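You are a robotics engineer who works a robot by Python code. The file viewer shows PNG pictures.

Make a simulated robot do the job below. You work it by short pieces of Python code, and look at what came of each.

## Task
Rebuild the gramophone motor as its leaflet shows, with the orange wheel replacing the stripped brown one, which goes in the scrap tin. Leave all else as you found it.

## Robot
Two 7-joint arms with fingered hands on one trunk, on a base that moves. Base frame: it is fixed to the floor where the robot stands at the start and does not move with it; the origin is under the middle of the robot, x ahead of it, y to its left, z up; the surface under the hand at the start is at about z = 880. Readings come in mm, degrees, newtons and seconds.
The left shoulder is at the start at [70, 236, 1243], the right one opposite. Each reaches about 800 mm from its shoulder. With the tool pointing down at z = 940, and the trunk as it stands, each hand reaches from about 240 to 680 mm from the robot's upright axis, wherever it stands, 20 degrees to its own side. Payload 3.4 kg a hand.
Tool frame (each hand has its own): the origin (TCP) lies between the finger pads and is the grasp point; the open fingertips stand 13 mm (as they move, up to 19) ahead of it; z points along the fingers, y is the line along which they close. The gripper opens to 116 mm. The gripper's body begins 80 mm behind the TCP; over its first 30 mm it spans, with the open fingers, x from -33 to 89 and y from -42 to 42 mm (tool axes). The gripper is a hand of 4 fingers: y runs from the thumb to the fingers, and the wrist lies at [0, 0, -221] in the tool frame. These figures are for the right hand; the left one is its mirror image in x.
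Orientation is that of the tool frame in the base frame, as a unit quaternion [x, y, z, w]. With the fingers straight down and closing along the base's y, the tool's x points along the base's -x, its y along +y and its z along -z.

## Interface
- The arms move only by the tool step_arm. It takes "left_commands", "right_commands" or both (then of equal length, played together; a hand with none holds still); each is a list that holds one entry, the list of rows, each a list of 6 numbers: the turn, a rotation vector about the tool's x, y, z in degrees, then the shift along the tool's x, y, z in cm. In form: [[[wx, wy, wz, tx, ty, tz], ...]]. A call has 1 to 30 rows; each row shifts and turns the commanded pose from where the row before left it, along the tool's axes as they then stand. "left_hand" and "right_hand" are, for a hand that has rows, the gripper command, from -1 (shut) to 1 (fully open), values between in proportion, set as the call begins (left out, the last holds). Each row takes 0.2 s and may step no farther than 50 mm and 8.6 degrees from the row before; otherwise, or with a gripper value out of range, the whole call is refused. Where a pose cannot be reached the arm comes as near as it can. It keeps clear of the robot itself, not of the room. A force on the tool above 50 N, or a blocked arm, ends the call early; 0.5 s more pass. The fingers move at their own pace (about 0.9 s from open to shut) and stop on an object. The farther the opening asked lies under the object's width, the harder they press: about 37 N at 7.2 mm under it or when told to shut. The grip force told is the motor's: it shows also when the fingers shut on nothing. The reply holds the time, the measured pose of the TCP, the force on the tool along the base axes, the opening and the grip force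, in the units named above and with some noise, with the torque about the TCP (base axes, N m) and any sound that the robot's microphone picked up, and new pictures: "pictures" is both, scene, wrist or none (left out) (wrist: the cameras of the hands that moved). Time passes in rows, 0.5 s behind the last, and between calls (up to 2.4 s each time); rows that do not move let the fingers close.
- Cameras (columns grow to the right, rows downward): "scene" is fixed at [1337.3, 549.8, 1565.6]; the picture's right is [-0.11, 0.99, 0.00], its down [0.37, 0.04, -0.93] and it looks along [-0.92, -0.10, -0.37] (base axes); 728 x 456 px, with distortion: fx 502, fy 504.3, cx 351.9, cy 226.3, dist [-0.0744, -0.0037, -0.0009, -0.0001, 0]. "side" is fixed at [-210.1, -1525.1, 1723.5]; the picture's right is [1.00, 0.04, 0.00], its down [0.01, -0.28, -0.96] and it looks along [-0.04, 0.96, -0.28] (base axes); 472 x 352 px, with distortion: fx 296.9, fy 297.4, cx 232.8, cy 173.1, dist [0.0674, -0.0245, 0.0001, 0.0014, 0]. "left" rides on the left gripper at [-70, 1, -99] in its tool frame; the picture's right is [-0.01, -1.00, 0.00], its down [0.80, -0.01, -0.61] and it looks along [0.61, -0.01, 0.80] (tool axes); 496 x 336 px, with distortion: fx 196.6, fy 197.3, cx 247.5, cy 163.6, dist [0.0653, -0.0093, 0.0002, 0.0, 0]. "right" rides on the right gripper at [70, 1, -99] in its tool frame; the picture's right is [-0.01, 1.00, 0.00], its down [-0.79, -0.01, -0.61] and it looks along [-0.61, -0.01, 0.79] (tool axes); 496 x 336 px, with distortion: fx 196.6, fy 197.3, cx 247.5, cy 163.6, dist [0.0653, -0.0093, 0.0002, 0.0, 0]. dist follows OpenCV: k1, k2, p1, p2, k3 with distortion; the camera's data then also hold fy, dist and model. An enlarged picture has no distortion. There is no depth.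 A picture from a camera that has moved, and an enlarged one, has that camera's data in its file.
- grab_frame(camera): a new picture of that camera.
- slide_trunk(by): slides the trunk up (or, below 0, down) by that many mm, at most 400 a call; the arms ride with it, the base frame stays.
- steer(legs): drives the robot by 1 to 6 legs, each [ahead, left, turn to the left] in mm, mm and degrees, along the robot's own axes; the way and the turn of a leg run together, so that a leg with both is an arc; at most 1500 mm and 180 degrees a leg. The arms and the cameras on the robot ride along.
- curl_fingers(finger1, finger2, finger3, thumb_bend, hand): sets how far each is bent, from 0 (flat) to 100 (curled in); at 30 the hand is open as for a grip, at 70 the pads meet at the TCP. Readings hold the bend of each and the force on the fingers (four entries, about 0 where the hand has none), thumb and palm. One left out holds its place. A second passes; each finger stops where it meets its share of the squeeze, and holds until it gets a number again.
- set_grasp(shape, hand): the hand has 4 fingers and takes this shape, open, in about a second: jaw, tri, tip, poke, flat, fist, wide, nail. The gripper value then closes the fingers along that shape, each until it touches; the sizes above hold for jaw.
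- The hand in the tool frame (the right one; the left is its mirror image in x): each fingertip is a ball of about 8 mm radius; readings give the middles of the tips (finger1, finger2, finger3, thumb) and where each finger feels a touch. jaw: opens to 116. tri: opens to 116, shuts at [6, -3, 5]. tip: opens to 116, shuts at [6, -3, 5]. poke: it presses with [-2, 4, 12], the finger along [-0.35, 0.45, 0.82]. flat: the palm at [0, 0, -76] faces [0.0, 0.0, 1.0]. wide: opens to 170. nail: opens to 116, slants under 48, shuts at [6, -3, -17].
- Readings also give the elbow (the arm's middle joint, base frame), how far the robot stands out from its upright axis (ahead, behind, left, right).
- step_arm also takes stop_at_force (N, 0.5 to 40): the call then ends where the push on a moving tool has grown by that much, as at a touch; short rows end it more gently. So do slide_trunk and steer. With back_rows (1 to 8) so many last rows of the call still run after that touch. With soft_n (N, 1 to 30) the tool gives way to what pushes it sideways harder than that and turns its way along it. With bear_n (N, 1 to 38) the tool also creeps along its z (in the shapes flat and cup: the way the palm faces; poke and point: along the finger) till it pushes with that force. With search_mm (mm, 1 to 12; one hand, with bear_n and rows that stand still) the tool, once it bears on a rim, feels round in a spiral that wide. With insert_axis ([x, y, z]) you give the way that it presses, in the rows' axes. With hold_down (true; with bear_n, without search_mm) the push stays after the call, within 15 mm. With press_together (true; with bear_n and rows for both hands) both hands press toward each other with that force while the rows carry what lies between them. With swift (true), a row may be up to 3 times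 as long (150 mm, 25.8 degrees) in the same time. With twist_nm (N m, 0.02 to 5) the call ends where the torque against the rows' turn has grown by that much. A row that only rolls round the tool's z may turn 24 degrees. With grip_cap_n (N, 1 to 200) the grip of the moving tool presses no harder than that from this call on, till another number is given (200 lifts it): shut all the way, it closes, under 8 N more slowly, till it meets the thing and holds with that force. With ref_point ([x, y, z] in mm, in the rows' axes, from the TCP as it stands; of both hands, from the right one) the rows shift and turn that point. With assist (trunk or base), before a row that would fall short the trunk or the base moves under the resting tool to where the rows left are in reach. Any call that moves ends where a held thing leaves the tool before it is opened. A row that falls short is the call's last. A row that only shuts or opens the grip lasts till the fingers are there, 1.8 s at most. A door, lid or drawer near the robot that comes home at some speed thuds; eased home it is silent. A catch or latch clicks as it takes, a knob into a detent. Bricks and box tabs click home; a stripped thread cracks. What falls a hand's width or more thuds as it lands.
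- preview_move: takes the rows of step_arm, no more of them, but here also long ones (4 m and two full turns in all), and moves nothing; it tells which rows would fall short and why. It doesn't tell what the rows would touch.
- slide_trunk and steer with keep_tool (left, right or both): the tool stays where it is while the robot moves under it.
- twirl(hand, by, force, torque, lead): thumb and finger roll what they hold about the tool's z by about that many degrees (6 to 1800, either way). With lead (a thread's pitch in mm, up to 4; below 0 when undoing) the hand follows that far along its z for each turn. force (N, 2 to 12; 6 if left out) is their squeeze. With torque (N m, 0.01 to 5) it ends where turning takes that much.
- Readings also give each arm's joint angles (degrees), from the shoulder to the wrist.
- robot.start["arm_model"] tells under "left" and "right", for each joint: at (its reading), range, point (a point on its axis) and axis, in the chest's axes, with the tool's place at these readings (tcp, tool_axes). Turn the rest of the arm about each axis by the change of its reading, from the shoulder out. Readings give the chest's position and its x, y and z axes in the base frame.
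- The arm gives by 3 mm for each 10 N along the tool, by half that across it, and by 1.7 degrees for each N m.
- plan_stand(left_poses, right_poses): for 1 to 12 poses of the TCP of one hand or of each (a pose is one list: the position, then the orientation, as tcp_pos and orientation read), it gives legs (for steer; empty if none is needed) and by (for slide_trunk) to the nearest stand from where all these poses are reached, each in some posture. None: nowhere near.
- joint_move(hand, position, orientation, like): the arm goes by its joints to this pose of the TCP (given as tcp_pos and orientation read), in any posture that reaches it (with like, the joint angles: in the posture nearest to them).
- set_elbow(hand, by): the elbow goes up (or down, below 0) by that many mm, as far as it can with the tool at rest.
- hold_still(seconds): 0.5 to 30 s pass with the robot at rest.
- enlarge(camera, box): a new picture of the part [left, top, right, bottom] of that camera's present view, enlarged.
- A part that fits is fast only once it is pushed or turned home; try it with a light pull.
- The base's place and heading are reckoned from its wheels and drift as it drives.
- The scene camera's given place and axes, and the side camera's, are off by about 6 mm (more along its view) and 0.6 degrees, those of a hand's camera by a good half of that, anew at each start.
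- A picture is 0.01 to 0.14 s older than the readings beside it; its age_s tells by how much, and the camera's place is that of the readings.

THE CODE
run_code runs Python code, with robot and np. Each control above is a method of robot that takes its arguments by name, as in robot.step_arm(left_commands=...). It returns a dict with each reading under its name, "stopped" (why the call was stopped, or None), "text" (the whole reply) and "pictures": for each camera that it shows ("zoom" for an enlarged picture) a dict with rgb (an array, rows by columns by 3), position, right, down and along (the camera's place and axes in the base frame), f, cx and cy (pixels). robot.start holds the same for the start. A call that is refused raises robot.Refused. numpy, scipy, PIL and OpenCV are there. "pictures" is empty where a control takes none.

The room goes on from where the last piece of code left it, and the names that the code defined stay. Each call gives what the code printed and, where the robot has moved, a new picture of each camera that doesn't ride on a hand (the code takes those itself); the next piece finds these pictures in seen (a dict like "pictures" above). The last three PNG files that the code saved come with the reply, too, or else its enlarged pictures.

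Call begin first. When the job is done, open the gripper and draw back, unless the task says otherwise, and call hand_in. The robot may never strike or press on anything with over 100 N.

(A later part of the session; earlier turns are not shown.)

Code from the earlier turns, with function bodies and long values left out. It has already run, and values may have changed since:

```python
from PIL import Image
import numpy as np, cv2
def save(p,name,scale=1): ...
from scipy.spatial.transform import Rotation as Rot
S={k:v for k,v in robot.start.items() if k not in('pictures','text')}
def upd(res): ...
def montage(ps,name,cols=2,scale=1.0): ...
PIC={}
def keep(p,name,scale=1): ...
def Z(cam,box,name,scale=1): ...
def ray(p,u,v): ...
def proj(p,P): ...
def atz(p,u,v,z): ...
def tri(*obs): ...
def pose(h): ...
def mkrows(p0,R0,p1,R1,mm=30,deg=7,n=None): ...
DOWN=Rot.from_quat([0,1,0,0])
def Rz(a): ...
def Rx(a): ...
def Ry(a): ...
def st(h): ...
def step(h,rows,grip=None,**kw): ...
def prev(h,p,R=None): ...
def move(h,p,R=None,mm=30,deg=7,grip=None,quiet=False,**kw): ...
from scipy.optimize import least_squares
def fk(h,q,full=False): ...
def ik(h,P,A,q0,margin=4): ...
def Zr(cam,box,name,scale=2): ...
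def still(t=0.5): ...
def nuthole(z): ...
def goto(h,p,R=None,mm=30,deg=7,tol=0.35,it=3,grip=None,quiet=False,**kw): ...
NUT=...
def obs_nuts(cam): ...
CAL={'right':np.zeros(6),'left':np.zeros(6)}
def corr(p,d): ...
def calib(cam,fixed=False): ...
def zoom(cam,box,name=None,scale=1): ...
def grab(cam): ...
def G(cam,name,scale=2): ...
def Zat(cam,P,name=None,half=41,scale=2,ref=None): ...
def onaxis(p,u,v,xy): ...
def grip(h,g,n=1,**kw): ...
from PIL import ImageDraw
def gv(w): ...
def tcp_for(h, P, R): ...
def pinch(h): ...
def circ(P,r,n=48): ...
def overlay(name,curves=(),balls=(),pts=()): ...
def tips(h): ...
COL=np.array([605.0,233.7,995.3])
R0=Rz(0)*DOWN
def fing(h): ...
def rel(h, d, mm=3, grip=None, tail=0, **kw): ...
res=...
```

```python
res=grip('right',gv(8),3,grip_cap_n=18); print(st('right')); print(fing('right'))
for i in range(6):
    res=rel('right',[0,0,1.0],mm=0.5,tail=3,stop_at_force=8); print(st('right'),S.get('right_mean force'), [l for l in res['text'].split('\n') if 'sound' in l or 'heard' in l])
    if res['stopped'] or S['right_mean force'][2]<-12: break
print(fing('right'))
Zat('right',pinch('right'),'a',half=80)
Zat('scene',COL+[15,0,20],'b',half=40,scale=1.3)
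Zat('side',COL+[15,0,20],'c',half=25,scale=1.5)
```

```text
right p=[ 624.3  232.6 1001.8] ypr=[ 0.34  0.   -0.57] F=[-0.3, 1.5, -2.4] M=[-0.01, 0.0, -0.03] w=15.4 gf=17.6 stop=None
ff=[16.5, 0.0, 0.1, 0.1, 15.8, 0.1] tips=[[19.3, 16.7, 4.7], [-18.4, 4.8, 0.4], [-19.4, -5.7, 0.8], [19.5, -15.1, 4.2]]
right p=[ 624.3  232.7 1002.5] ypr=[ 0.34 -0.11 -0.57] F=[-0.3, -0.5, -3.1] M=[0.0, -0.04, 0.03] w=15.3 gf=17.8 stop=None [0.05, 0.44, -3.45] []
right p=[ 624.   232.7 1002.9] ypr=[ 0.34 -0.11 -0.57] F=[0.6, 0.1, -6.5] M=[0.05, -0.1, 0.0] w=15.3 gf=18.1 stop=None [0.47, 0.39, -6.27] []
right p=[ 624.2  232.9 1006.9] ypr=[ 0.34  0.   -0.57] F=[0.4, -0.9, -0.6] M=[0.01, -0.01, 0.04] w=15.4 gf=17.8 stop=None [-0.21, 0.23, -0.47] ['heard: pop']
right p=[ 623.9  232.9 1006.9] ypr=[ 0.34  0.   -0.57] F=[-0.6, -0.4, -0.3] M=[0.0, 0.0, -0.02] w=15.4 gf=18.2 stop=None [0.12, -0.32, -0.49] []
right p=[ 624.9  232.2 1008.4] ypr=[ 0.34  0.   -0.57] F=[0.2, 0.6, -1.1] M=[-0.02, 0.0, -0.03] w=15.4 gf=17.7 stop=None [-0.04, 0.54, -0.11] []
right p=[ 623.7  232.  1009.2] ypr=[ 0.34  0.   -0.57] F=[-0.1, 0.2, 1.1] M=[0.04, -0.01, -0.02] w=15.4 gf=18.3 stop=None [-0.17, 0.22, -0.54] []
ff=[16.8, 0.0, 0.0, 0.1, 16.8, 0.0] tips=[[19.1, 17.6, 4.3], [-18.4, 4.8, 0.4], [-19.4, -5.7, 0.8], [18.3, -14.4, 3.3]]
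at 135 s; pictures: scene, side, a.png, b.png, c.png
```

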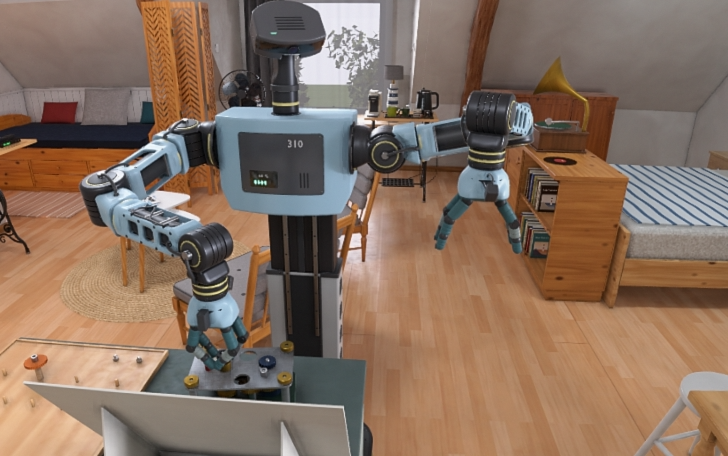

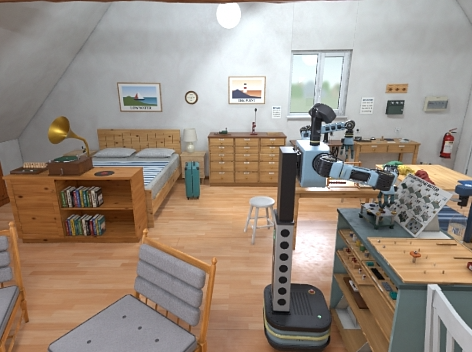

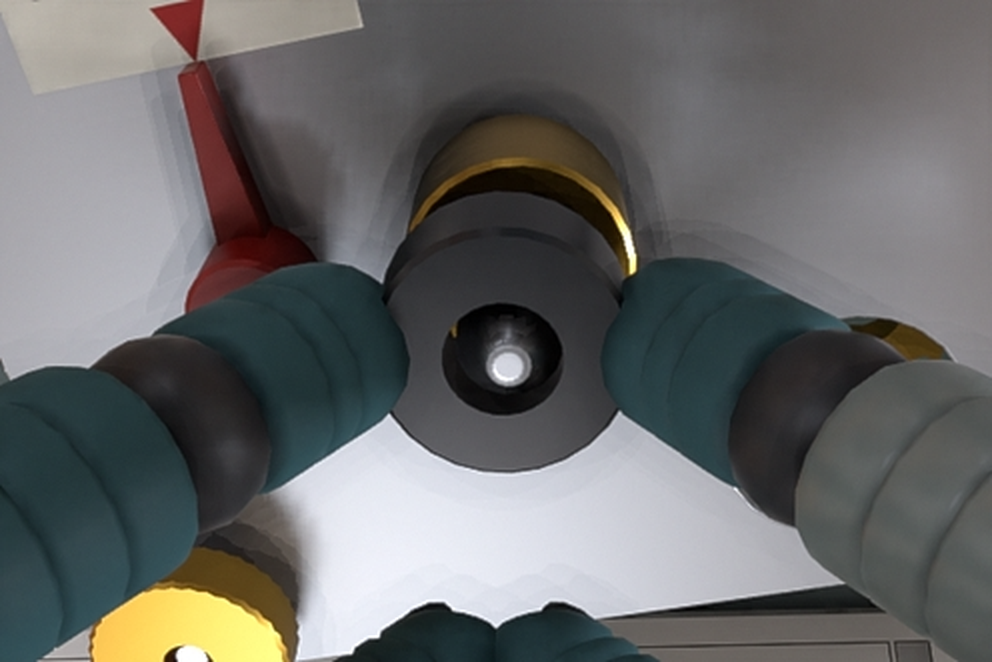

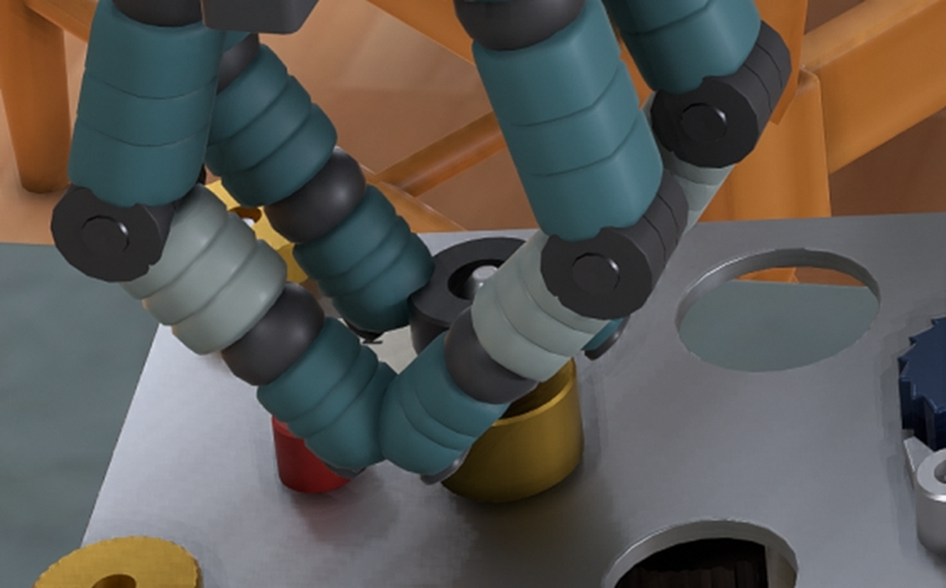

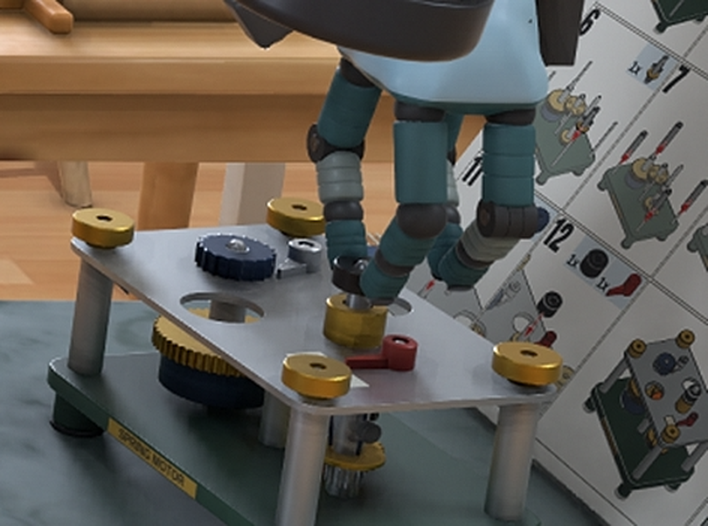

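```python
res=rel('right',[0,0,20],mm=3,tail=2,stop_at_force=5); print(st('right'))
res=rel('right',[0,0,30],mm=10,tail=2); print(st('right'))
def camerr(n='FR',cam='right'):
    z=Zat(cam,NUT[n]); b=nuthole(z)
    return None if b is None else (atz(z,*b[1][0],NUT[n][2])-NUT[n])[:2]
cmd=np.zeros(3)
for d in [(-20,0,0),(0,-5,0),(0,5,0),(-5,0,0),(5,0,0),(0,0,-5),(0,0,5),(0,1,0),(0,1,0),(0,-1,0),(0,-1,0),(1,0,0),(1,0,0),(-1,0,0),(-1,0,0)]:
    rel('right',d,mm=10,tail=3); cmd+=d; p,R=pose('right'); e=camerr()
    print(cmd,'read-cmd',p-cmd,'true-cmd',(p-cmd)[:2]-e,(R*DOWN.inv()).as_euler('ZYX',degrees=True))
```

```text
right p=[ 624.4  232.8 1030.5] ypr=[ 0.34  0.   -0.57] F=[0.5, 0.3, 0.6] M=[-0.02, 0.01, 0.0] w=15.4 gf=17.4 stop=None
right p=[ 625.   231.8 1060. ] ypr=[ 0.34  0.   -0.57] F=[-0.1, 0.0, 0.1] M=[0.03, -0.01, 0.01] w=15.4 gf=18.2 stop=None
[-20.   0.   0.] read-cmd [ 622.3  231.4 1060.2] true-cmd [622.5  232.17] [ 0.34  0.   -0.57]
[-20.  -5.   0.] read-cmd [ 623.8  232.3 1060. ] true-cmd [625.28 233.3 ] [ 0.34  0.   -0.57]
[-20.   0.   0.] read-cmd [ 624.8  231.1 1059.3] true-cmd [626.06 230.48] [ 0.34  0.   -0.57]
[-25.   0.   0.] read-cmd [ 624.   231.4 1058.6] true-cmd [624.49 231.52] [ 0.46  0.   -0.57]
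[-20.   0.   0.] read-cmd [ 623.   232.1 1059.2] true-cmd [623.67 232.36] [ 0.34  0.   -0.57]
[-20.   0.  -5.] read-cmd [ 624.8  232.  1060.8] true-cmd [626.29 232.16] [ 0.34  0.   -0.57]
[-20.   0.   0.] read-cmd [ 624.1  233.3 1059.2] true-cmd [623.93 233.92] [ 0.34  0.   -0.57]
[-20.   1.   0.] read-cmd [ 623.7  232.6 1059.2] true-cmd [624.54 232.91] [ 0.34  0.   -0.57]
[-20.   2.   0.] read-cmd [ 624.   232.  1059.6] true-cmd [623.94 232.97] [ 0.34  0.   -0.57]
[-20.   1.   0.] read-cmd [ 625.1  230.6 1059. ] true-cmd [626.31 230.13] [ 0.34  0.   -0.57]
[-20.   0.   0.] read-cmd [ 625.1  232.5 1059.7] true-cmd [624.82 232.43] [ 0.34  0.   -0.57]
[-19.   0.   0.] read-cmd [ 624.5  232.4 1060.3] true-cmd [625.4  231.83] [ 0.34  0.   -0.57]
[-18.   0.   0.] read-cmd [ 623.3  231.3 1060.6] true-cmd [623.3  231.23] [ 0.34  0.   -0.57]
[-19.   0.   0.] read-cmd [ 624.2  231.1 1060.4] true-cmd [625.15 231.51] [ 0.34  0.   -0.57]
[-20.   0.   0.] read-cmd [ 624.1  232.  1060.3] true-cmd [624.65 232.07] [ 0.34  0.   -0.57]
at 153 s; pictures: scene, side, 348_zoom.png, 351_zoom.png, 354_zoom.png
```

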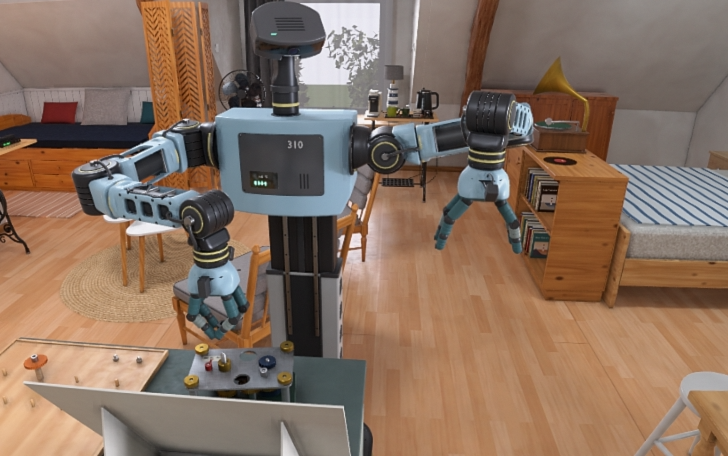

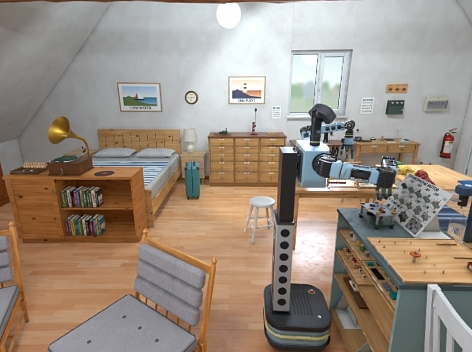

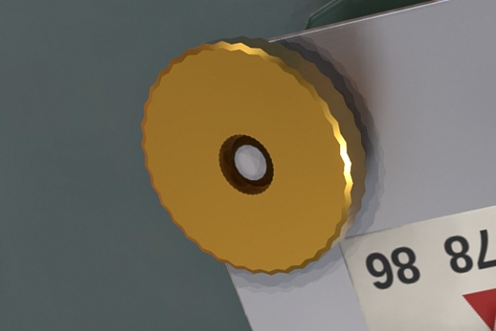

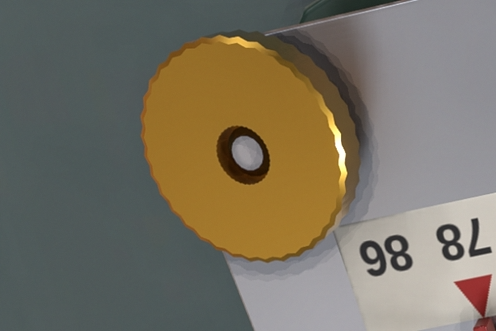

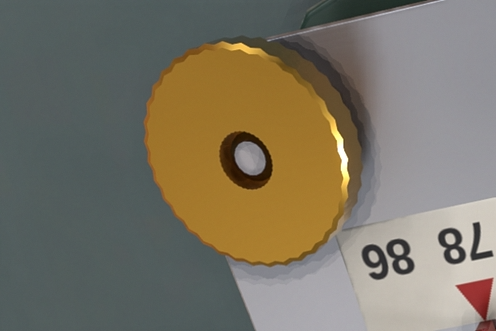

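```python
ref0=grab('right'); cmd=np.zeros(3)
for d in [(0,0,0),(0,0,0),(0,1,0),(0,1,0),(0,-1,0),(0,-1,0),(1,0,0),(1,0,0),(-1,0,0),(-1,0,0),(-10,0,0),(10,0,0),(0,-10,0),(0,10,0),(0,0,10),(0,0,-10)]:
    rel('right',d,mm=10,tail=3); cmd+=d; p,R=pose('right')
    z=Zat('right',NUT['FR']); b=nuthole(z); q=dict(z)
    for k in ['right','down','along']: q[k]=ref0[k]
    q['position']=ref0['position']+cmd
    print(cmd,'read-cmd',p-cmd,'campos-cmd',z['position']-cmd,'nut by cmd',atz(q,*b[1][0],986)[:2],'by read',atz(z,*b[1][0],986)[:2])
```

```text
[0. 0. 0.] read-cmd [ 604.2  232.  1060.3] campos-cmd [ 536.6   232.87 1159.32] nut by cmd [566.06 173.59] by read [566.15 173.57]
[0. 0. 0.] read-cmd [ 604.2  232.  1060.3] campos-cmd [ 536.6   232.87 1159.32] nut by cmd [566.06 173.59] by read [566.15 173.57]
[0. 1. 0.] read-cmd [ 604.   231.3 1059.3] campos-cmd [ 537.7   233.67 1157.71] nut by cmd [566.01 173.36] by read [566.81 174.67]
[0. 2. 0.] read-cmd [ 603.9  232.3 1059.5] campos-cmd [ 536.8   232.87 1158.8 ] nut by cmd [566.48 172.89] by read [565.87 173.  ]
[0. 1. 0.] read-cmd [ 603.1  232.6 1058.9] campos-cmd [ 536.3   232.97 1157.91] nut by cmd [566.16 172.63] by read [565.56 172.97]
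[0. 0. 0.] read-cmd [ 603.9  232.4 1059.8] campos-cmd [ 536.1   233.67 1158.41] nut by cmd [566.59 172.79] by read [565.49 173.72]
[1. 0. 0.] read-cmd [ 605.1  233.  1059.7] campos-cmd [ 537.    233.87 1158.72] nut by cmd [566.26 172.78] by read [566.76 173.87]
[2. 0. 0.] read-cmd [ 603.3  233.1 1059.7] campos-cmd [ 536.7   233.77 1157.21] nut by cmd [566.03 172.4 ] by read [565.62 174.03]
[1. 0. 0.] read-cmd [ 603.9  232.9 1060. ] campos-cmd [ 535.7   234.47 1159.61] nut by cmd [566.43 172.73] by read [565.32 173.91]
[0. 0. 0.] read-cmd [ 604.8  232.2 1060.3] campos-cmd [ 536.7   232.28 1159.41] nut by cmd [565.96 172.98] by read [565.97 172.14]
[-10.   0.   0.] read-cmd [ 603.7  233.3 1058.1] campos-cmd [ 536.6   232.47 1158.81] nut by cmd [566.16 172.82] by read [565.98 172.79]
[0. 0. 0.] read-cmd [ 604.3  232.1 1059.6] campos-cmd [ 537.6   232.18 1159.01] nut by cmd [565.87 173.17] by read [566.52 172.44]
[  0. -10.   0.] read-cmd [ 604.4  232.2 1059.4] campos-cmd [ 537.7   232.87 1158.41] nut by cmd [565.06 172.11] by read [565.5  172.09]
[0. 0. 0.] read-cmd [ 604.2  232.2 1060. ] campos-cmd [ 537.3   231.87 1158.71] nut by cmd [565.82 173.15] by read [566.14 172.34]
[ 0.  0. 10.] read-cmd [ 604.8  231.6 1059.3] campos-cmd [ 537.8   233.47 1158.71] nut by cmd [565.53 173.13] by read [566.46 173.97]
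[0. 0. 0.] read-cmd [ 603.8  232.3 1059.8] campos-cmd [ 536.9   233.77 1158.11] nut by cmd [566.55 172.66] by read [566.44 173.96]
at 169 s; pictures: scene, side, 398_zoom.png, 401_zoom.png, 404_zoom.png
```

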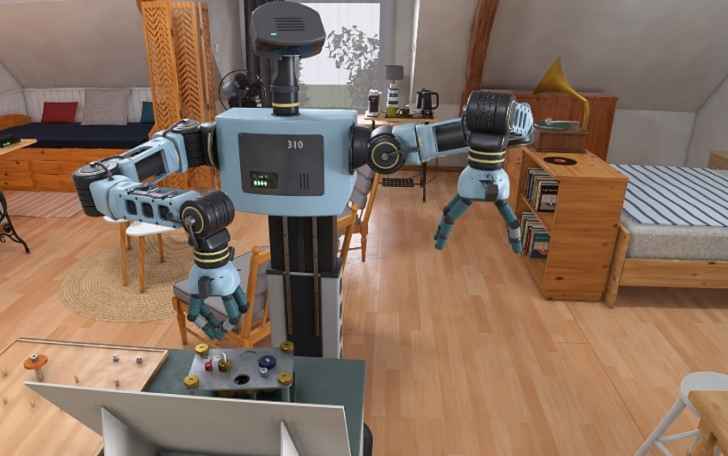

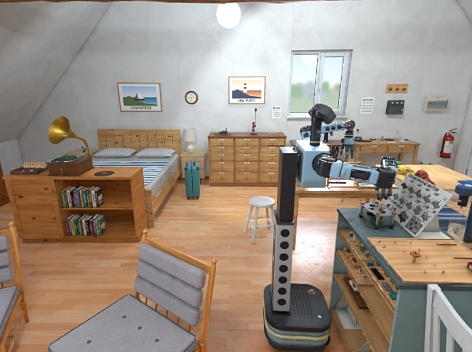

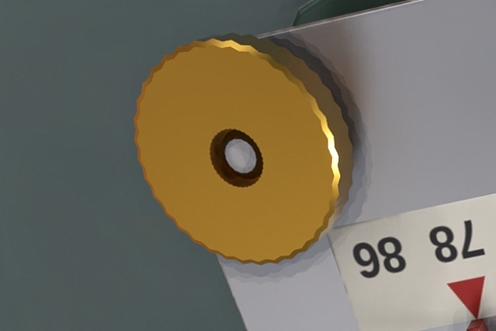

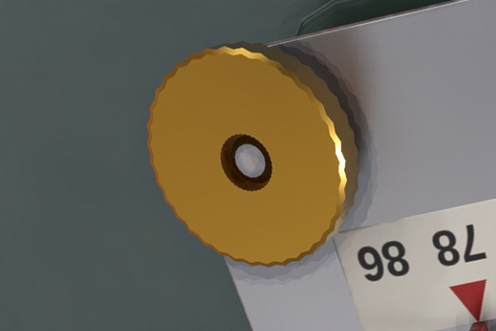

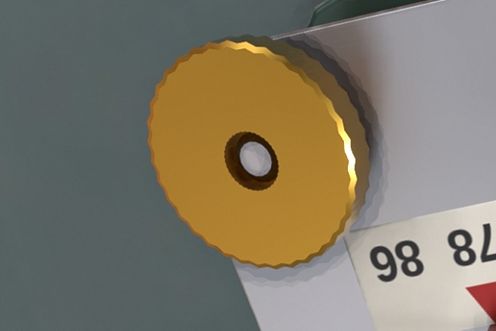

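```python
def rawpose(h): return np.array(S[h+'_tcp_pos'],float),Rot.from_quat(S[h+'_orientation'])
KF={}
def kreset(h):
    p,R=rawpose(h); KF[h]=dict(p=p,R=R,P=np.diag([.5]*3+[np.radians(.3)**2]*3),lp=p.copy(),lq=list(S[h+'_orientation']))
def pose(h): return KF[h]['p'].copy(),KF[h]['R']
def skew(v): return np.array([[0,-v[2],v[1]],[v[2],0,-v[0]],[-v[1],v[0],0]])
def kpredict(h,rows,ref=None):
    k=KF[h];p0=k['p'].copy();p=p0.copy();R=k['R'];ang=0;dist=0
    ref=np.zeros(3) if ref is None else np.array(ref,float)
    for r in rows:
        c=p+R.apply(ref)+R.apply(np.array(r[3:])*10); R=R*Rot.from_rotvec(np.radians(r[:3])); pn=c-R.apply(ref)
        dist+=np.linalg.norm(pn-p);p=pn;ang+=np.linalg.norm(r[:3])
    F=np.eye(6);F[:3,3:]=-skew(p-p0)
    Q=np.diag([(0.002*dist)**2+(0.004*ang)**2+(0.003 if dist>0 else 0)]*3+[np.radians(0.0004*dist)**2+np.radians(0.001*ang)**2]*3)
    k['p']=p;k['R']=R;k['P']=F@k['P']@F.T+Q
def kupdate(h,force=False):
    k=KF[h];p,R=rawpose(h)
    f=np.array(S[h+'_contact_force'],float);load=np.linalg.norm(f)
    if load>2.5:
        ft=k['R'].inv().apply(f);p=p-k['R'].apply(ft*[.15,.15,.3])
    idx=[];y=np.r_[p-k['p'],(R*k['R'].inv()).as_rotvec()]
    if force or np.linalg.norm(rawpose(h)[0]-k['lp'])>0.5: idx+=[0,1,2]
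    if force or np.abs(np.array(S[h+'_orientation'])-k['lq']).max()>0.0015: idx+=[3,4,5]
    if np.linalg.norm(y[:3])>4 or np.degrees(np.linalg.norm(y[3:]))>1.5:
        print('  [pose filter: reading is off by',y[:3],np.degrees(y[3:]),'-> reset]'); kreset(h); return
    if not idx: return
    if 0 in idx: k['lp']=rawpose(h)[0]
    if 3 in idx: k['lq']=list(S[h+'_orientation'])
    Rm=np.diag([.45+(0.1*load)**2]*3+[np.radians(.22)**2]*3)[np.ix_(idx,idx)];H=np.eye(6)[idx]
    K=k['P']@H.T@np.linalg.inv(H@k['P']@H.T+Rm);dx=K@y[idx]
    k['p']=k['p']+dx[:3];k['R']=Rot.from_rotvec(dx[3:])*k['R'];k['P']=(np.eye(6)-K@H)@k['P']
def heard(res): return [l for l in res['text'].split('\n') if l.startswith('heard')]
def step(h,rows,grip=None,**kw):
    a={h+'_commands':[rows]}
    if grip is not None: a[h+'_hand']=float(grip)
    S.pop(h+'_mean force',None)
    res=upd(robot.step_arm(**a,**kw))
    if heard(res): print('  ',heard(res))
    k=KF[h];ref=kw.get('ref_point')
    if res['stopped'] or any(x in kw for x in('bear_n','soft_n')):
        pr,Rr=rawpose(h)
        # take the point on the path that lies nearest to the reading
        best=(1e9,0,0);p=k['p'].copy();R=k['R'];rf=np.zeros(3) if ref is None else np.array(ref,float)
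        for i,r in enumerate(rows):
            r=np.array(r)
            for fr in np.linspace(0,1,21):
                Rn=R*Rot.from_rotvec(np.radians(r[:3]*fr));pn=p+R.apply(rf)+R.apply(r[3:]*10*fr)-Rn.apply(rf)
                c=np.linalg.norm(pn-pr)+2*np.degrees((Rn.inv()*Rr).magnitude())
                if c<best[0]: best=(c,i,fr)
            p,R=pn,Rn
        _,i,fr=best;kpredict(h,rows[:i]+[list(np.array(rows[i])*fr)],ref)
        d=k['R'].apply(rows[i][3:]);w=k['R'].apply(rows[i][:3])
        if np.linalg.norm(d)>0: d/=np.linalg.norm(d);k['P'][:3,:3]+=np.outer(d,d)*1.0
        if np.linalg.norm(w)>0: w/=np.linalg.norm(w);k['P'][3:,3:]+=np.outer(w,w)*np.radians(.5)**2
        if 'bear_n' in kw:
            zt=k['R'].apply([0,0,1]);k['p']=k['p']+zt*((pr-k['p'])@zt);k['P'][:3,:3]+=np.outer(zt,zt)*2
        if 'soft_n' in kw or 'search_mm' in kw: kreset(h)
        else: kupdate(h)
    else:
        kpredict(h,rows,ref);kupdate(h)
    return res
def st(h):
    p,R=pose(h);e=(R*DOWN.inv()).as_euler('ZYX',degrees=True)
    return f"{h} p={p} (raw-{rawpose(h)[0]-p}) ypr={e} F={S.get(h+'_mean force',S[h+'_contact_force'])} M={S[h+'_moment']} w={S[h+'_grip_width']} gf={S[h+'_grip_force']}"+(f" STOP: {S['stopped'][:110]}" if S['stopped'] else '')
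def move(h,p,R=None,mm=30,deg=7,grip=None,quiet=False,tail=2,**kw):
    p0,R0=pose(h)
    if R is None: R=R0
    rows=mkrows(p0,R0,np.array(p,float),R,mm,deg)+[[0.]*6]*tail
    for i in range(0,len(rows),30):
        res=step(h,rows[i:i+30],grip,**kw)
        if res['stopped']: break
    if not quiet or res['stopped']: print(st(h))
    return res
def still(t=0.5):
    res=upd(robot.hold_still(seconds=t))
    if heard(res): print('  ',heard(res))
    return res
kreset('right');kreset('left')
# camera mount in the tool frame: position, then rotation (columns right, down, along)
def orth(M):
    U,_,V=np.linalg.svd(M);return U@V
MOUNT={'right':[np.array([70,1,-99.]),orth(np.array([[-0.01,1,0],[-.79,-.01,-.61],[-.61,-.01,.79]]).T)],
       'left':[np.array([-70,1,-99.]),orth(np.array([[-0.01,-1,0],[.80,-.01,-.61],[.61,-.01,.80]]).T)]}
def place(p,cam,tp=None):
    q=dict(p);t,R=tp if tp else pose(cam);mp,mR=MOUNT[cam]
    q['position']=t+R.apply(mp);M=R.as_matrix()@mR;q['right'],q['down'],q['along']=M.T;q['tool']=(t,R)
    return corr(q,CAL[cam])
def zoom(cam,box,name=None,scale=1):
    z=robot.enlarge(camera=cam,box=[int(round(b)) for b in box])['pictures']['zoom']
    if cam in CAL: z=place(z,cam)
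    if name: save(z,name,scale)
    return z
def grab(cam):
    p=robot.grab_frame(camera=cam)['pictures'][cam]
    return place(p,cam) if cam in CAL else p
OBS={'right':[],'left':[]}
def obs_nuts(cam):
    ref=grab(cam); out=[]
    for n,P in NUT.items():
        u,v=proj(ref,P)
        if not(8<u<488 and 8<v<328): continue
        z=Zat(cam,P,ref=ref); b=nuthole(z)
        if b is None: continue
        uv=b[1][0]; X=atz(z,*uv,P[2])
        if np.linalg.norm(X-P)<12:
            OBS[cam].append((n,{k:v for k,v in z.items() if k!='rgb'},uv)); out.append((n,(X-P).round(1)[:2].tolist()))
    print(out)
for d in [(0,0,10),(10,0,10),(0,10,10),(-10,0,10)]: rel('right',d,mm=20,tail=2)
C=np.array([597,264,1090.])
for p,R in [(C+[30,0,0],DOWN),(C+[0,-30,0],Rz(45)*DOWN),(C+[0,20,0],Rz(90)*DOWN),(C+[0,0,0],Rz(130)*DOWN),(C+[10,0,90],Rz(90)*DOWN),(C+[20,0,100],DOWN),(C+[0,-20,0],Rz(-45)*DOWN),(C+[0,-20,0],Rz(-90)*DOWN),(C+[0,0,0],Rz(-140)*DOWN),(C+[20,0,0],Ry(25)*DOWN),(C+[-10,0,0],Ry(-25)*DOWN),(C+[20,0,0],Rx(25)*DOWN),(C+[20,0,0],Rx(-20)*DOWN),([600,200,1050],DOWN),([570,330,1050],DOWN)]:
    move('right',p,R,deg=8,tail=3);obs_nuts('right')
```

```text
right p=[ 626.98  263.98 1089.98] (raw-[-0.08 -0.08 -0.08]) ypr=[ 0.  0. -0.] F=[0.6, 0.27, -0.51] M=[0.02, 0.04, 0.01] w=14.9 gf=18.4
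[('FR', [1.7, 0.2]), ('BL', [2.5, 0.6])]
right p=[ 597.32  233.87 1089.83] (raw-[ 1.08 -0.47 -0.73]) ypr=[45.02  0.12  0.06] F=[-0.05, 0.0, -0.2] M=[-0.01, 0.01, 0.02] w=14.9 gf=18.6
[('FR', [0.4, 0.7]), ('FL', [0.6, 1.3]), ('BR', [0.8, 0.4]), ('BL', [1.5, 1.8])]
right p=[ 597.3   284.05 1090.  ] (raw-[ 0.9   0.15 -0.  ]) ypr=[89.98 -0.02 -0.07] F=[0.24, 0.06, -0.09] M=[0.02, 0.06, 0.0] w=15.0 gf=18.5
[('BL', [0.1, 1.6])]
right p=[ 597.09  264.28 1090.14] (raw-[0.31 0.92 0.46]) ypr=[130.01  -0.     0.07] F=[-0.1, -0.18, -0.36] M=[-0.01, -0.02, 0.02] w=15.0 gf=18.1
[('FR', [-0.6, 1.6])]
right p=[ 607.16  263.99 1180.21] (raw-[ 0.34 -0.19  0.59]) ypr=[90.04  0.05  0.03] F=[0.07, -0.13, 0.0] M=[-0.01, 0.03, -0.01] w=15.0 gf=17.3
[]
right p=[ 616.45  264.39 1190.08] (raw-[-0.85  0.71  0.12]) ypr=[ 0.04 -0.08  0.05] F=[0.07, 0.07, -0.2] M=[-0.03, 0.02, 0.05] w=15.0 gf=17.7
[('FR', [1.9, -1.1]), ('BR', [2.7, -1.5]), ('BL', [2.7, -0.8])]
right p=[ 597.35  244.22 1089.77] (raw-[ 0.45  0.38 -0.37]) ypr=[-44.94  -0.05   0.07] F=[0.36, 0.06, -0.31] M=[0.03, 0.0, 0.01] w=15.0 gf=18.2
[('BR', [0.6, -1.8]), ('BL', [0.7, -0.8])]
right p=[ 596.89  244.01 1089.77] (raw-[-0.29  0.09 -0.57]) ypr=[-89.92  -0.03  -0.  ] F=[0.0, 0.23, -0.3] M=[-0.02, 0.0, 0.02] w=15.0 gf=17.6
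[('FR', [-0.5, -1.5])]
right p=[ 597.03  264.19 1089.9 ] (raw-[ 0.07  0.41 -0.3 ]) ypr=[-140.03    0.03   -0.07] F=[-0.22, 0.1, -0.1] M=[0.03, -0.03, 0.0] w=15.0 gf=18.1
[('FR', [-1.9, -2.1]), ('FL', [-1.6, -0.8]), ('BR', [-0.8, -1.2])]
right p=[ 616.9   263.99 1089.25] (raw-[-0.1   0.01 -0.75]) ypr=[-0.14 25.03 -0.03] F=[0.39, -0.06, -0.29] M=[0.0, -0.04, 0.01] w=15.0 gf=17.9
[('FR', [1.8, 0.8]), ('FL', [1.6, 0.7]), ('BR', [1.9, 0.5])]
right p=[ 587.66  263.98 1089.76] (raw-[ 1.14  0.02 -0.46]) ypr=[  0.07 -24.92   0.02] F=[0.31, -0.01, -0.02] M=[-0.04, 0.0, 0.0] w=15.0 gf=17.8
[('FR', [1.8, -0.5]), ('BR', [3.2, -1.0]), ('BL', [2.8, 0.3])]
right p=[ 617.    263.38 1090.37] (raw-[-0.   -1.38  0.83]) ypr=[-0.07 -0.02 24.96] F=[-0.06, 0.58, -0.49] M=[0.04, 0.0, 0.01] w=15.0 gf=17.8
[('FR', [1.1, 0.4]), ('BL', [2.2, 0.0])]
right p=[ 617.14  263.94 1089.7 ] (raw-[ 0.36 -0.14 -0.8 ]) ypr=[  0.01  -0.05 -20.06] F=[0.41, -0.1, -0.3] M=[0.02, 0.0, -0.03] w=15.0 gf=17.6
[('FR', [1.5, 0.0]), ('BL', [2.0, 0.7])]
right p=[ 599.39  200.45 1049.96] (raw-[-1.69  1.25 -0.06]) ypr=[-0.02  0.02  0.02] F=[-0.42, 0.29, -0.17] M=[-0.03, -0.02, -0.02] w=15.0 gf=17.4
[('FR', [1.0, -1.0]), ('BR', [-4.6, 9.7]), ('BL', [2.2, -0.7])]
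right p=[ 569.97  330.09 1049.81] (raw-[-0.07  0.21 -0.41]) ypr=[-0.   -0.   -0.01] F=[0.44, 0.69, -0.5] M=[0.0, -0.02, 0.01] w=15.0 gf=17.8
[('FR', [1.5, 0.8]), ('BL', [2.8, 0.6])]
at 204 s; pictures: scene, side, 482_zoom.png, 483_zoom.png, 484_zoom.png
```

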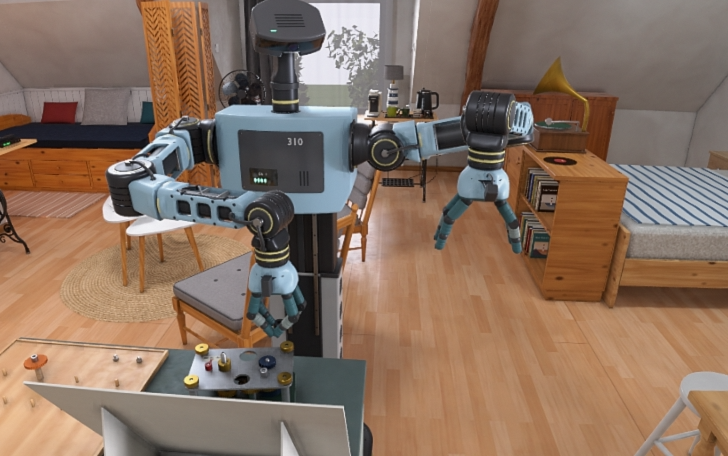

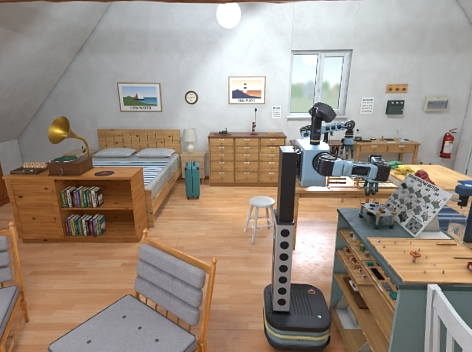

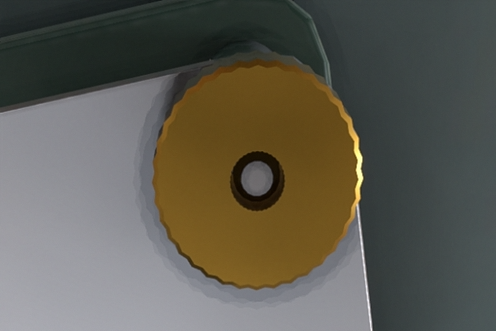

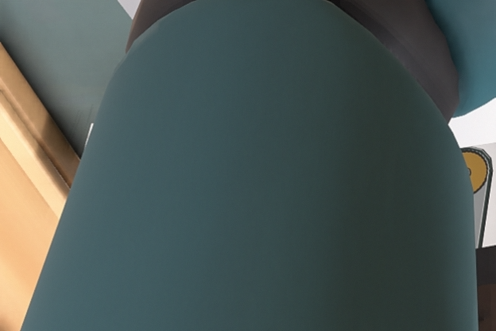

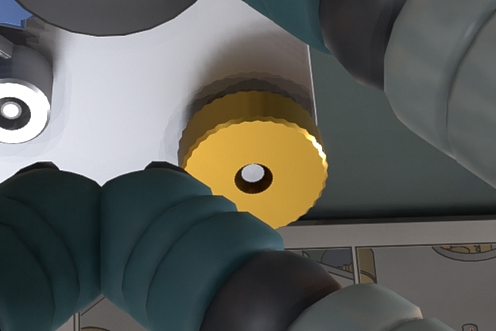

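```python
def calib(cam,fixnuts=False):
    names=list(NUT);old=CAL[cam].copy();N0=np.concatenate([NUT[n] for n in names])
    ob=[o for o in OBS[cam] if np.linalg.norm(atz(o[1],*o[2],NUT[o[0]][2])-NUT[o[0]])<8]
    def f(x):
        r=[];CAL[cam]=x[:6]
        for n,z,uv in ob:
            P=x[6+3*names.index(n):9+3*names.index(n)];q=place(z,cam,z['tool'])
            r+=list((proj(q,P)-uv)/z['f']*((P-q['position'])@q['along']))
        return np.r_[r,x[:3]*0.05,x[3:6]*0.3]
    s=least_squares(f,np.r_[old,N0],loss='soft_l1',f_scale=0.4);CAL[cam]=old
    J=s.jac;sd=np.sqrt(np.diag(np.linalg.inv(J.T@J)))*np.sqrt(np.mean(s.fun[:-6]**2))
    print('cal',s.x[:6],'sd',sd[:6],'rms',np.sqrt(np.mean(s.fun[:-6]**2)));print(s.x[6:].reshape(4,3));print(s.fun[:-6].round(1))
    return s.x
x=calib('right')
N=x[6:].reshape(4,3);print(np.linalg.norm(N[0]-N[1]),np.linalg.norm(N[2]-N[3]),np.linalg.norm(N[0]-N[2]),np.linalg.norm(N[1]-N[3]))
```

```text
cal [-0.8   1.75  0.13  0.17  0.53 -0.27] sd [0.81 0.5  0.56 0.11 0.18 0.13] rms 0.3973630808508161
[[565.75 172.92 984.77]
 [533.77 337.39 985.19]
 [660.74 191.03 984.94]
 [628.98 355.34 985.94]]
[-0.3 -0.1 -0.5 -0.2  0.1  0.5 -0.1  0.  -0.1  0.3 -0.2 -0.1 -0.2  0.6  0.6  0.   0.4  0.   0.4 -0.   0.7 -0.   0.6  0.3 -0.1  1.2  0.4  0.4 -0.2 -0.9 -0.2
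 -0.  -0.1  0.1 -0.3 -0.1 -0.2 -0.  -0.4 -0.2 -0.1 -0.3 -0.2 -0.6 -0.   0.  -0.2  0.7  0.2  0.5 -0.1 -0.1 -0.9 -0.1  0.8 -0.1  0.6 -0.6  0.1 -0.1  0.4 -0.3]
167.54880381831455 167.35292169084605 96.6945063111621 96.8822506872373
at 204 s; pictures: none, as the robot has not moved
```

```python
CAL['right']=x[:6].copy()
for i,n in enumerate(NUT): NUT[n]=x[6+3*i:9+3*i].copy()
move('right',[600,100,1060],DOWN,tail=0)
move('right',[660,-60,1010],DOWN,tail=3); Z('right',[90,0,406,130],'p1',2)
move('right',[660,-190,1010],DOWN,tail=3); Z('right',[90,0,406,130],'p2',2)
print(S['right_joint angles'])
```

```text
right p=[ 598.97   99.64 1061.39] (raw-[-0.97 -0.44  1.31]) ypr=[-0.08 -0.   -0.11] F=[-0.3, 0.7, 0.1] M=[-0.02, 0.0, 0.02] w=15.0 gf=18.3
right p=[ 660.9   -59.5  1009.34] (raw-[ 0.6   0.4  -0.44]) ypr=[ 0.11 -0.    0.09] F=[0.03, -0.37, -0.23] M=[0.0, 0.0, 0.01] w=15.0 gf=18.0
right p=[ 661.19 -189.98 1009.13] (raw-[ 0.91 -0.22 -0.63]) ypr=[ 0.16 -0.04  0.14] F=[0.15, -0.35, -0.62] M=[0.0, 0.01, 0.0] w=15.0 gf=17.5
[78.4, 61.7, -86.2, 67.4, 87.6, -81.7, -84.2]
at 210 s; pictures: scene, side, p1.png, p2.png
```

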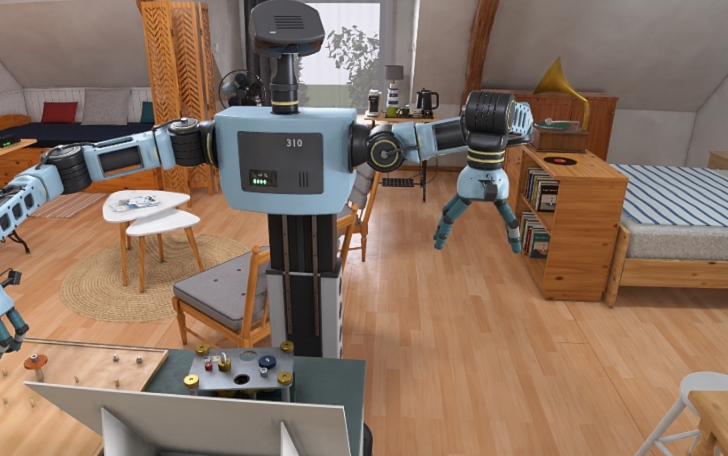

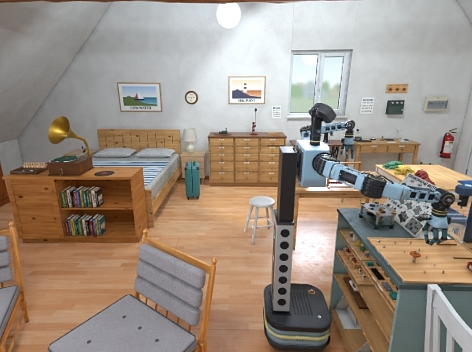

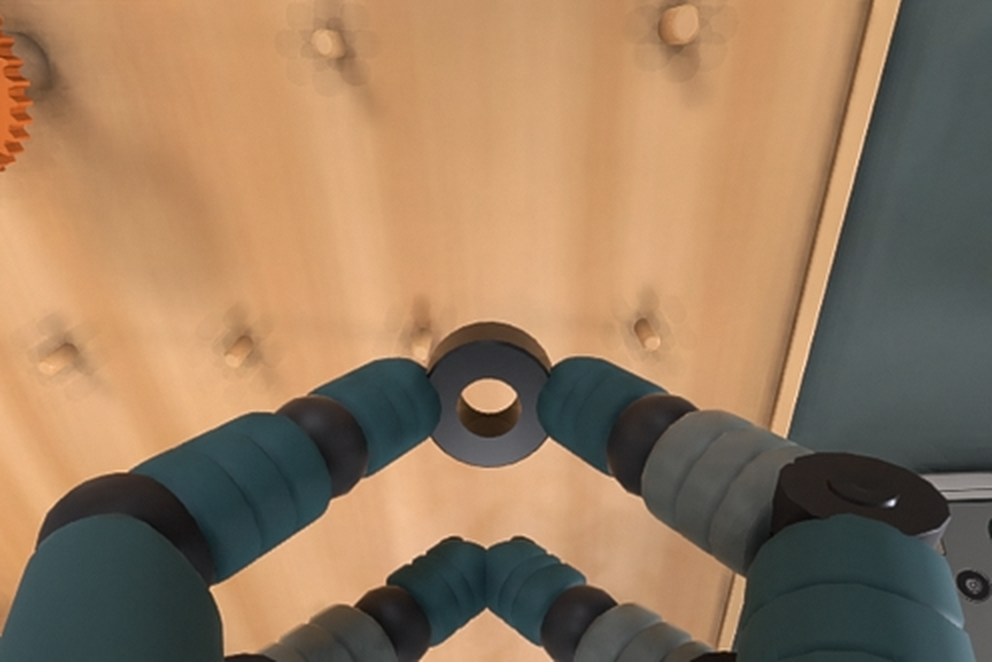

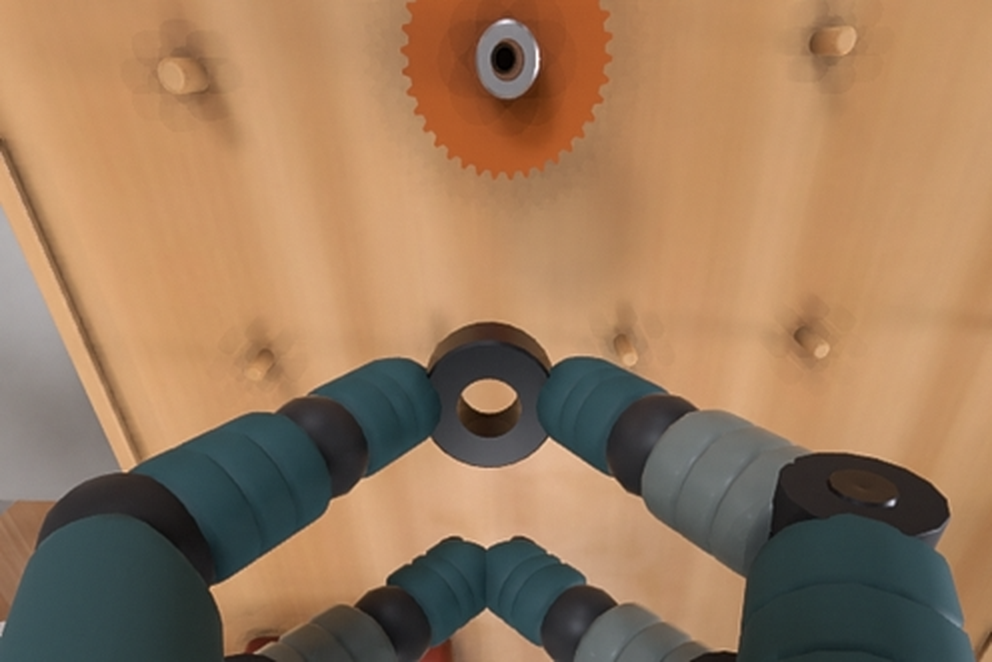

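```python
print(tri(('p1',325,43),('p2',843,40)), tri(('p1',237,358),('p2',627,356)), tri(('p1',421,352),('p2',820,349)))
PEG={}
for n,(p,u,v) in dict(A1=('p1',683,23),A2=('p1',325,43),A4=('p2',174,76),B1=('p1',652,340),B2=('p2',820,349),B3=('p2',627,356),B4=('p1',50,365),B5=('p2',255,370)).items():
    PEG[n]=atz(p,u,v,902); print(n,PEG[n])
print('orange',atz('p2',507,58,940))
SPOT={'collar':np.array([515,-115.]),'ratchet':np.array([515,-170.]),'lever':np.array([515,-225.]),'pawl':np.array([515,-280.])}
move('right',tcp_for('right',[*SPOT['collar'],990],DOWN),DOWN,tail=0)
move('right',tcp_for('right',[*SPOT['collar'],915],DOWN),DOWN,mm=15,tail=2)
res=rel('right',[0,0,-30],mm=1,stop_at_force=2.5); print(st('right'),fing('right'),S['right_touch'])
Zat('right',pinch('right'),'a',half=80)
Zat('scene',pinch('right')+[15,0,10],'b',half=40,scale=1.3)
```

```text
(array([ 591.18, -101.31,  905.08]), [0.11, 0.11]) (array([ 674.41, -144.74,  902.18]), [0.04, 0.04]) (array([670.87, -82.7 , 905.94]), [0.21, 0.21])
A1 [587.34 -11.03 902.  ]
A2 [ 591.28 -101.94  902.  ]
A4 [ 598.51 -272.85  902.  ]
B1 [668.74  -6.73 902.  ]
B2 [672.17 -80.66 902.  ]
B3 [ 674.44 -144.71  902.  ]
B4 [ 676.8  -208.19  902.  ]
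B5 [ 679.07 -270.04  902.  ]
orange [ 594.34 -186.64  940.  ]
right p=[ 534.13 -115.17  995.5 ] (raw-[ 0.17 -0.23  0.9 ]) ypr=[ 0.01 -0.06 -0.01] F=[0.3, -0.6, 0.2] M=[0.02, 0.01, 0.01] w=15.0 gf=17.7
right p=[ 534.29 -114.78  919.41] (raw-[ 0.41  0.38 -1.11]) ypr=[ 0.02 -0.07  0.04] F=[0.37, -0.24, -0.58] M=[0.01, 0.01, -0.03] w=15.0 gf=17.4
right p=[ 534.19 -115.01  902.11] (raw-[-0.29 -0.69 -0.01]) ypr=[ 0.02 -0.06  0.03] F=[-1.4, 0.4, -1.0] M=[-0.02, 0.03, -0.01] w=14.9 gf=18.1 STOP: stopped in row 18 (right hand): the force on the tool changed by as much as was asked; the commanded pose now  ff=[17.4, 0.1, 0.1, 0.0, 17.5, 0.0] tips=[[18.1, 16.3, 3.7], [-18.4, 4.8, 0.4], [-19.4, -5.7, 0.8], [18.2, -14.7, 3.9]] [[18.9, 11.9, 4.4], None, None, [19.0, -11.6, 4.0]]
at 218 s; pictures: scene, side, a.png, b.png
```

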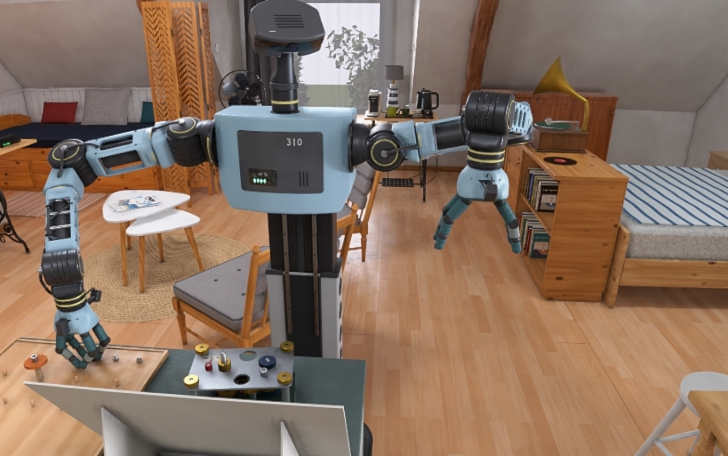

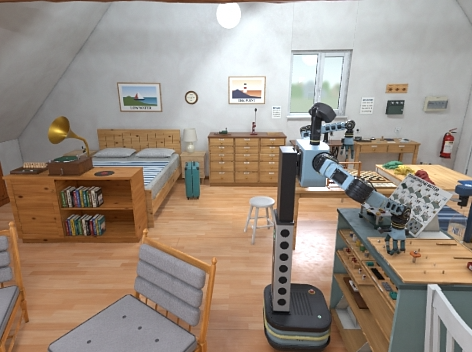

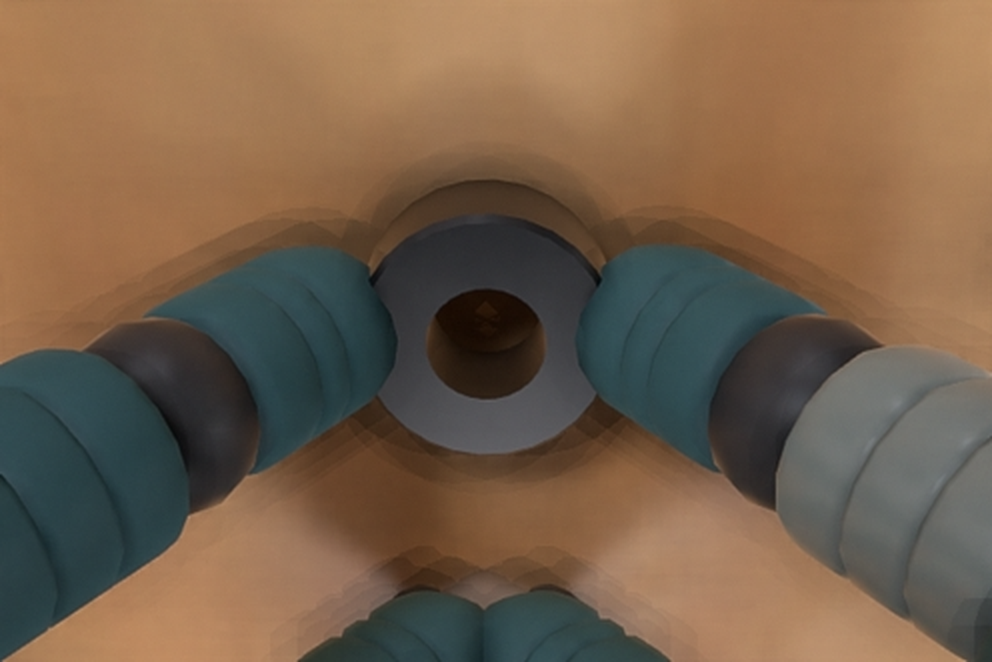

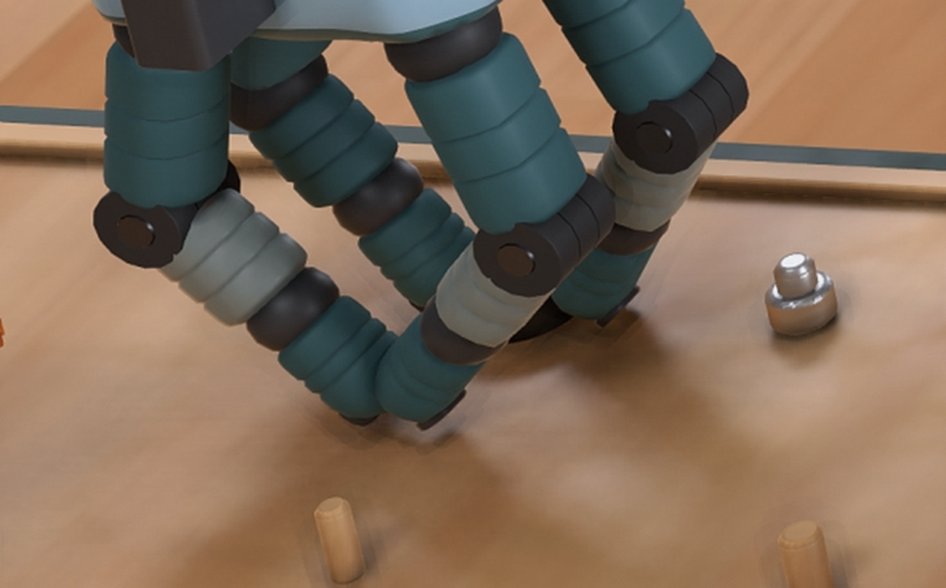

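```python
for i in range(3):
    rel('right',[0,0,-0.5],tail=3); print(st('right'),S['right_touch'])
    if S['right_mean force'][2]>1.5: break
rel('right',[0,0,0.6],tail=1)
grip('right',gv(36),3); print(st('right'),fing('right'))
rel('right',[0,0,25],mm=5,tail=2); print(st('right'))
Zat('right',[*SPOT['collar'],899],'a',half=60); overlay('a',[circ([*SPOT['collar'],899],12)])
```

```text
right p=[ 534.19 -115.01  901.61] (raw-[-0.49 -0.69  0.39]) ypr=[ 0.02 -0.06  0.03] F=[0.02, 0.26, 0.62] M=[-0.02, 0.01, -0.01] w=14.9 gf=18.1 [[19.5, 12.2, 3.8], None, None, [19.0, -10.9, 4.5]]
right p=[ 534.19 -115.01  901.11] (raw-[-0.49 -0.69  0.79]) ypr=[ 0.02 -0.06  0.03] F=[0.39, -0.24, 0.98] M=[-0.05, 0.03, 0.01] w=14.9 gf=17.8 [[19.3, 11.8, 3.8], None, None, [19.0, -11.1, 4.6]]
right p=[ 534.19 -115.01  900.61] (raw-[-0.49 -0.69  1.19]) ypr=[ 0.02 -0.06  0.03] F=[0.2, -0.31, 3.87] M=[-0.07, 0.04, 0.04] w=15.0 gf=17.7 [[18.9, 12.5, 5.6], None, None, [19.2, -11.0, 6.4]]
right p=[ 534.19 -115.01  901.21] (raw-[-0.49 -0.69  1.09]) ypr=[ 0.02 -0.06  0.03] F=[-0.08, 0.21, 2.02] M=[-0.06, -0.01, 0.02] w=36.7 gf=0.0 ff=[0.0, 0.0, 0.3, 0.0, 2.0, 0.0] tips=[[19.1, 26.3, 4.8], [-18.9, 25.8, 3.2], [-19.1, -25.9, 4.9], [19.3, -26.1, 5.2]]
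right p=[ 534.06 -114.87  926.6 ] (raw-[-0.46  0.47  0.5 ]) ypr=[ 0.02 -0.05  0.03] F=[-0.42, 0.01, 0.47] M=[0.01, 0.0, 0.01] w=36.2 gf=0.0
at 225 s; pictures: scene, side, a.png
```

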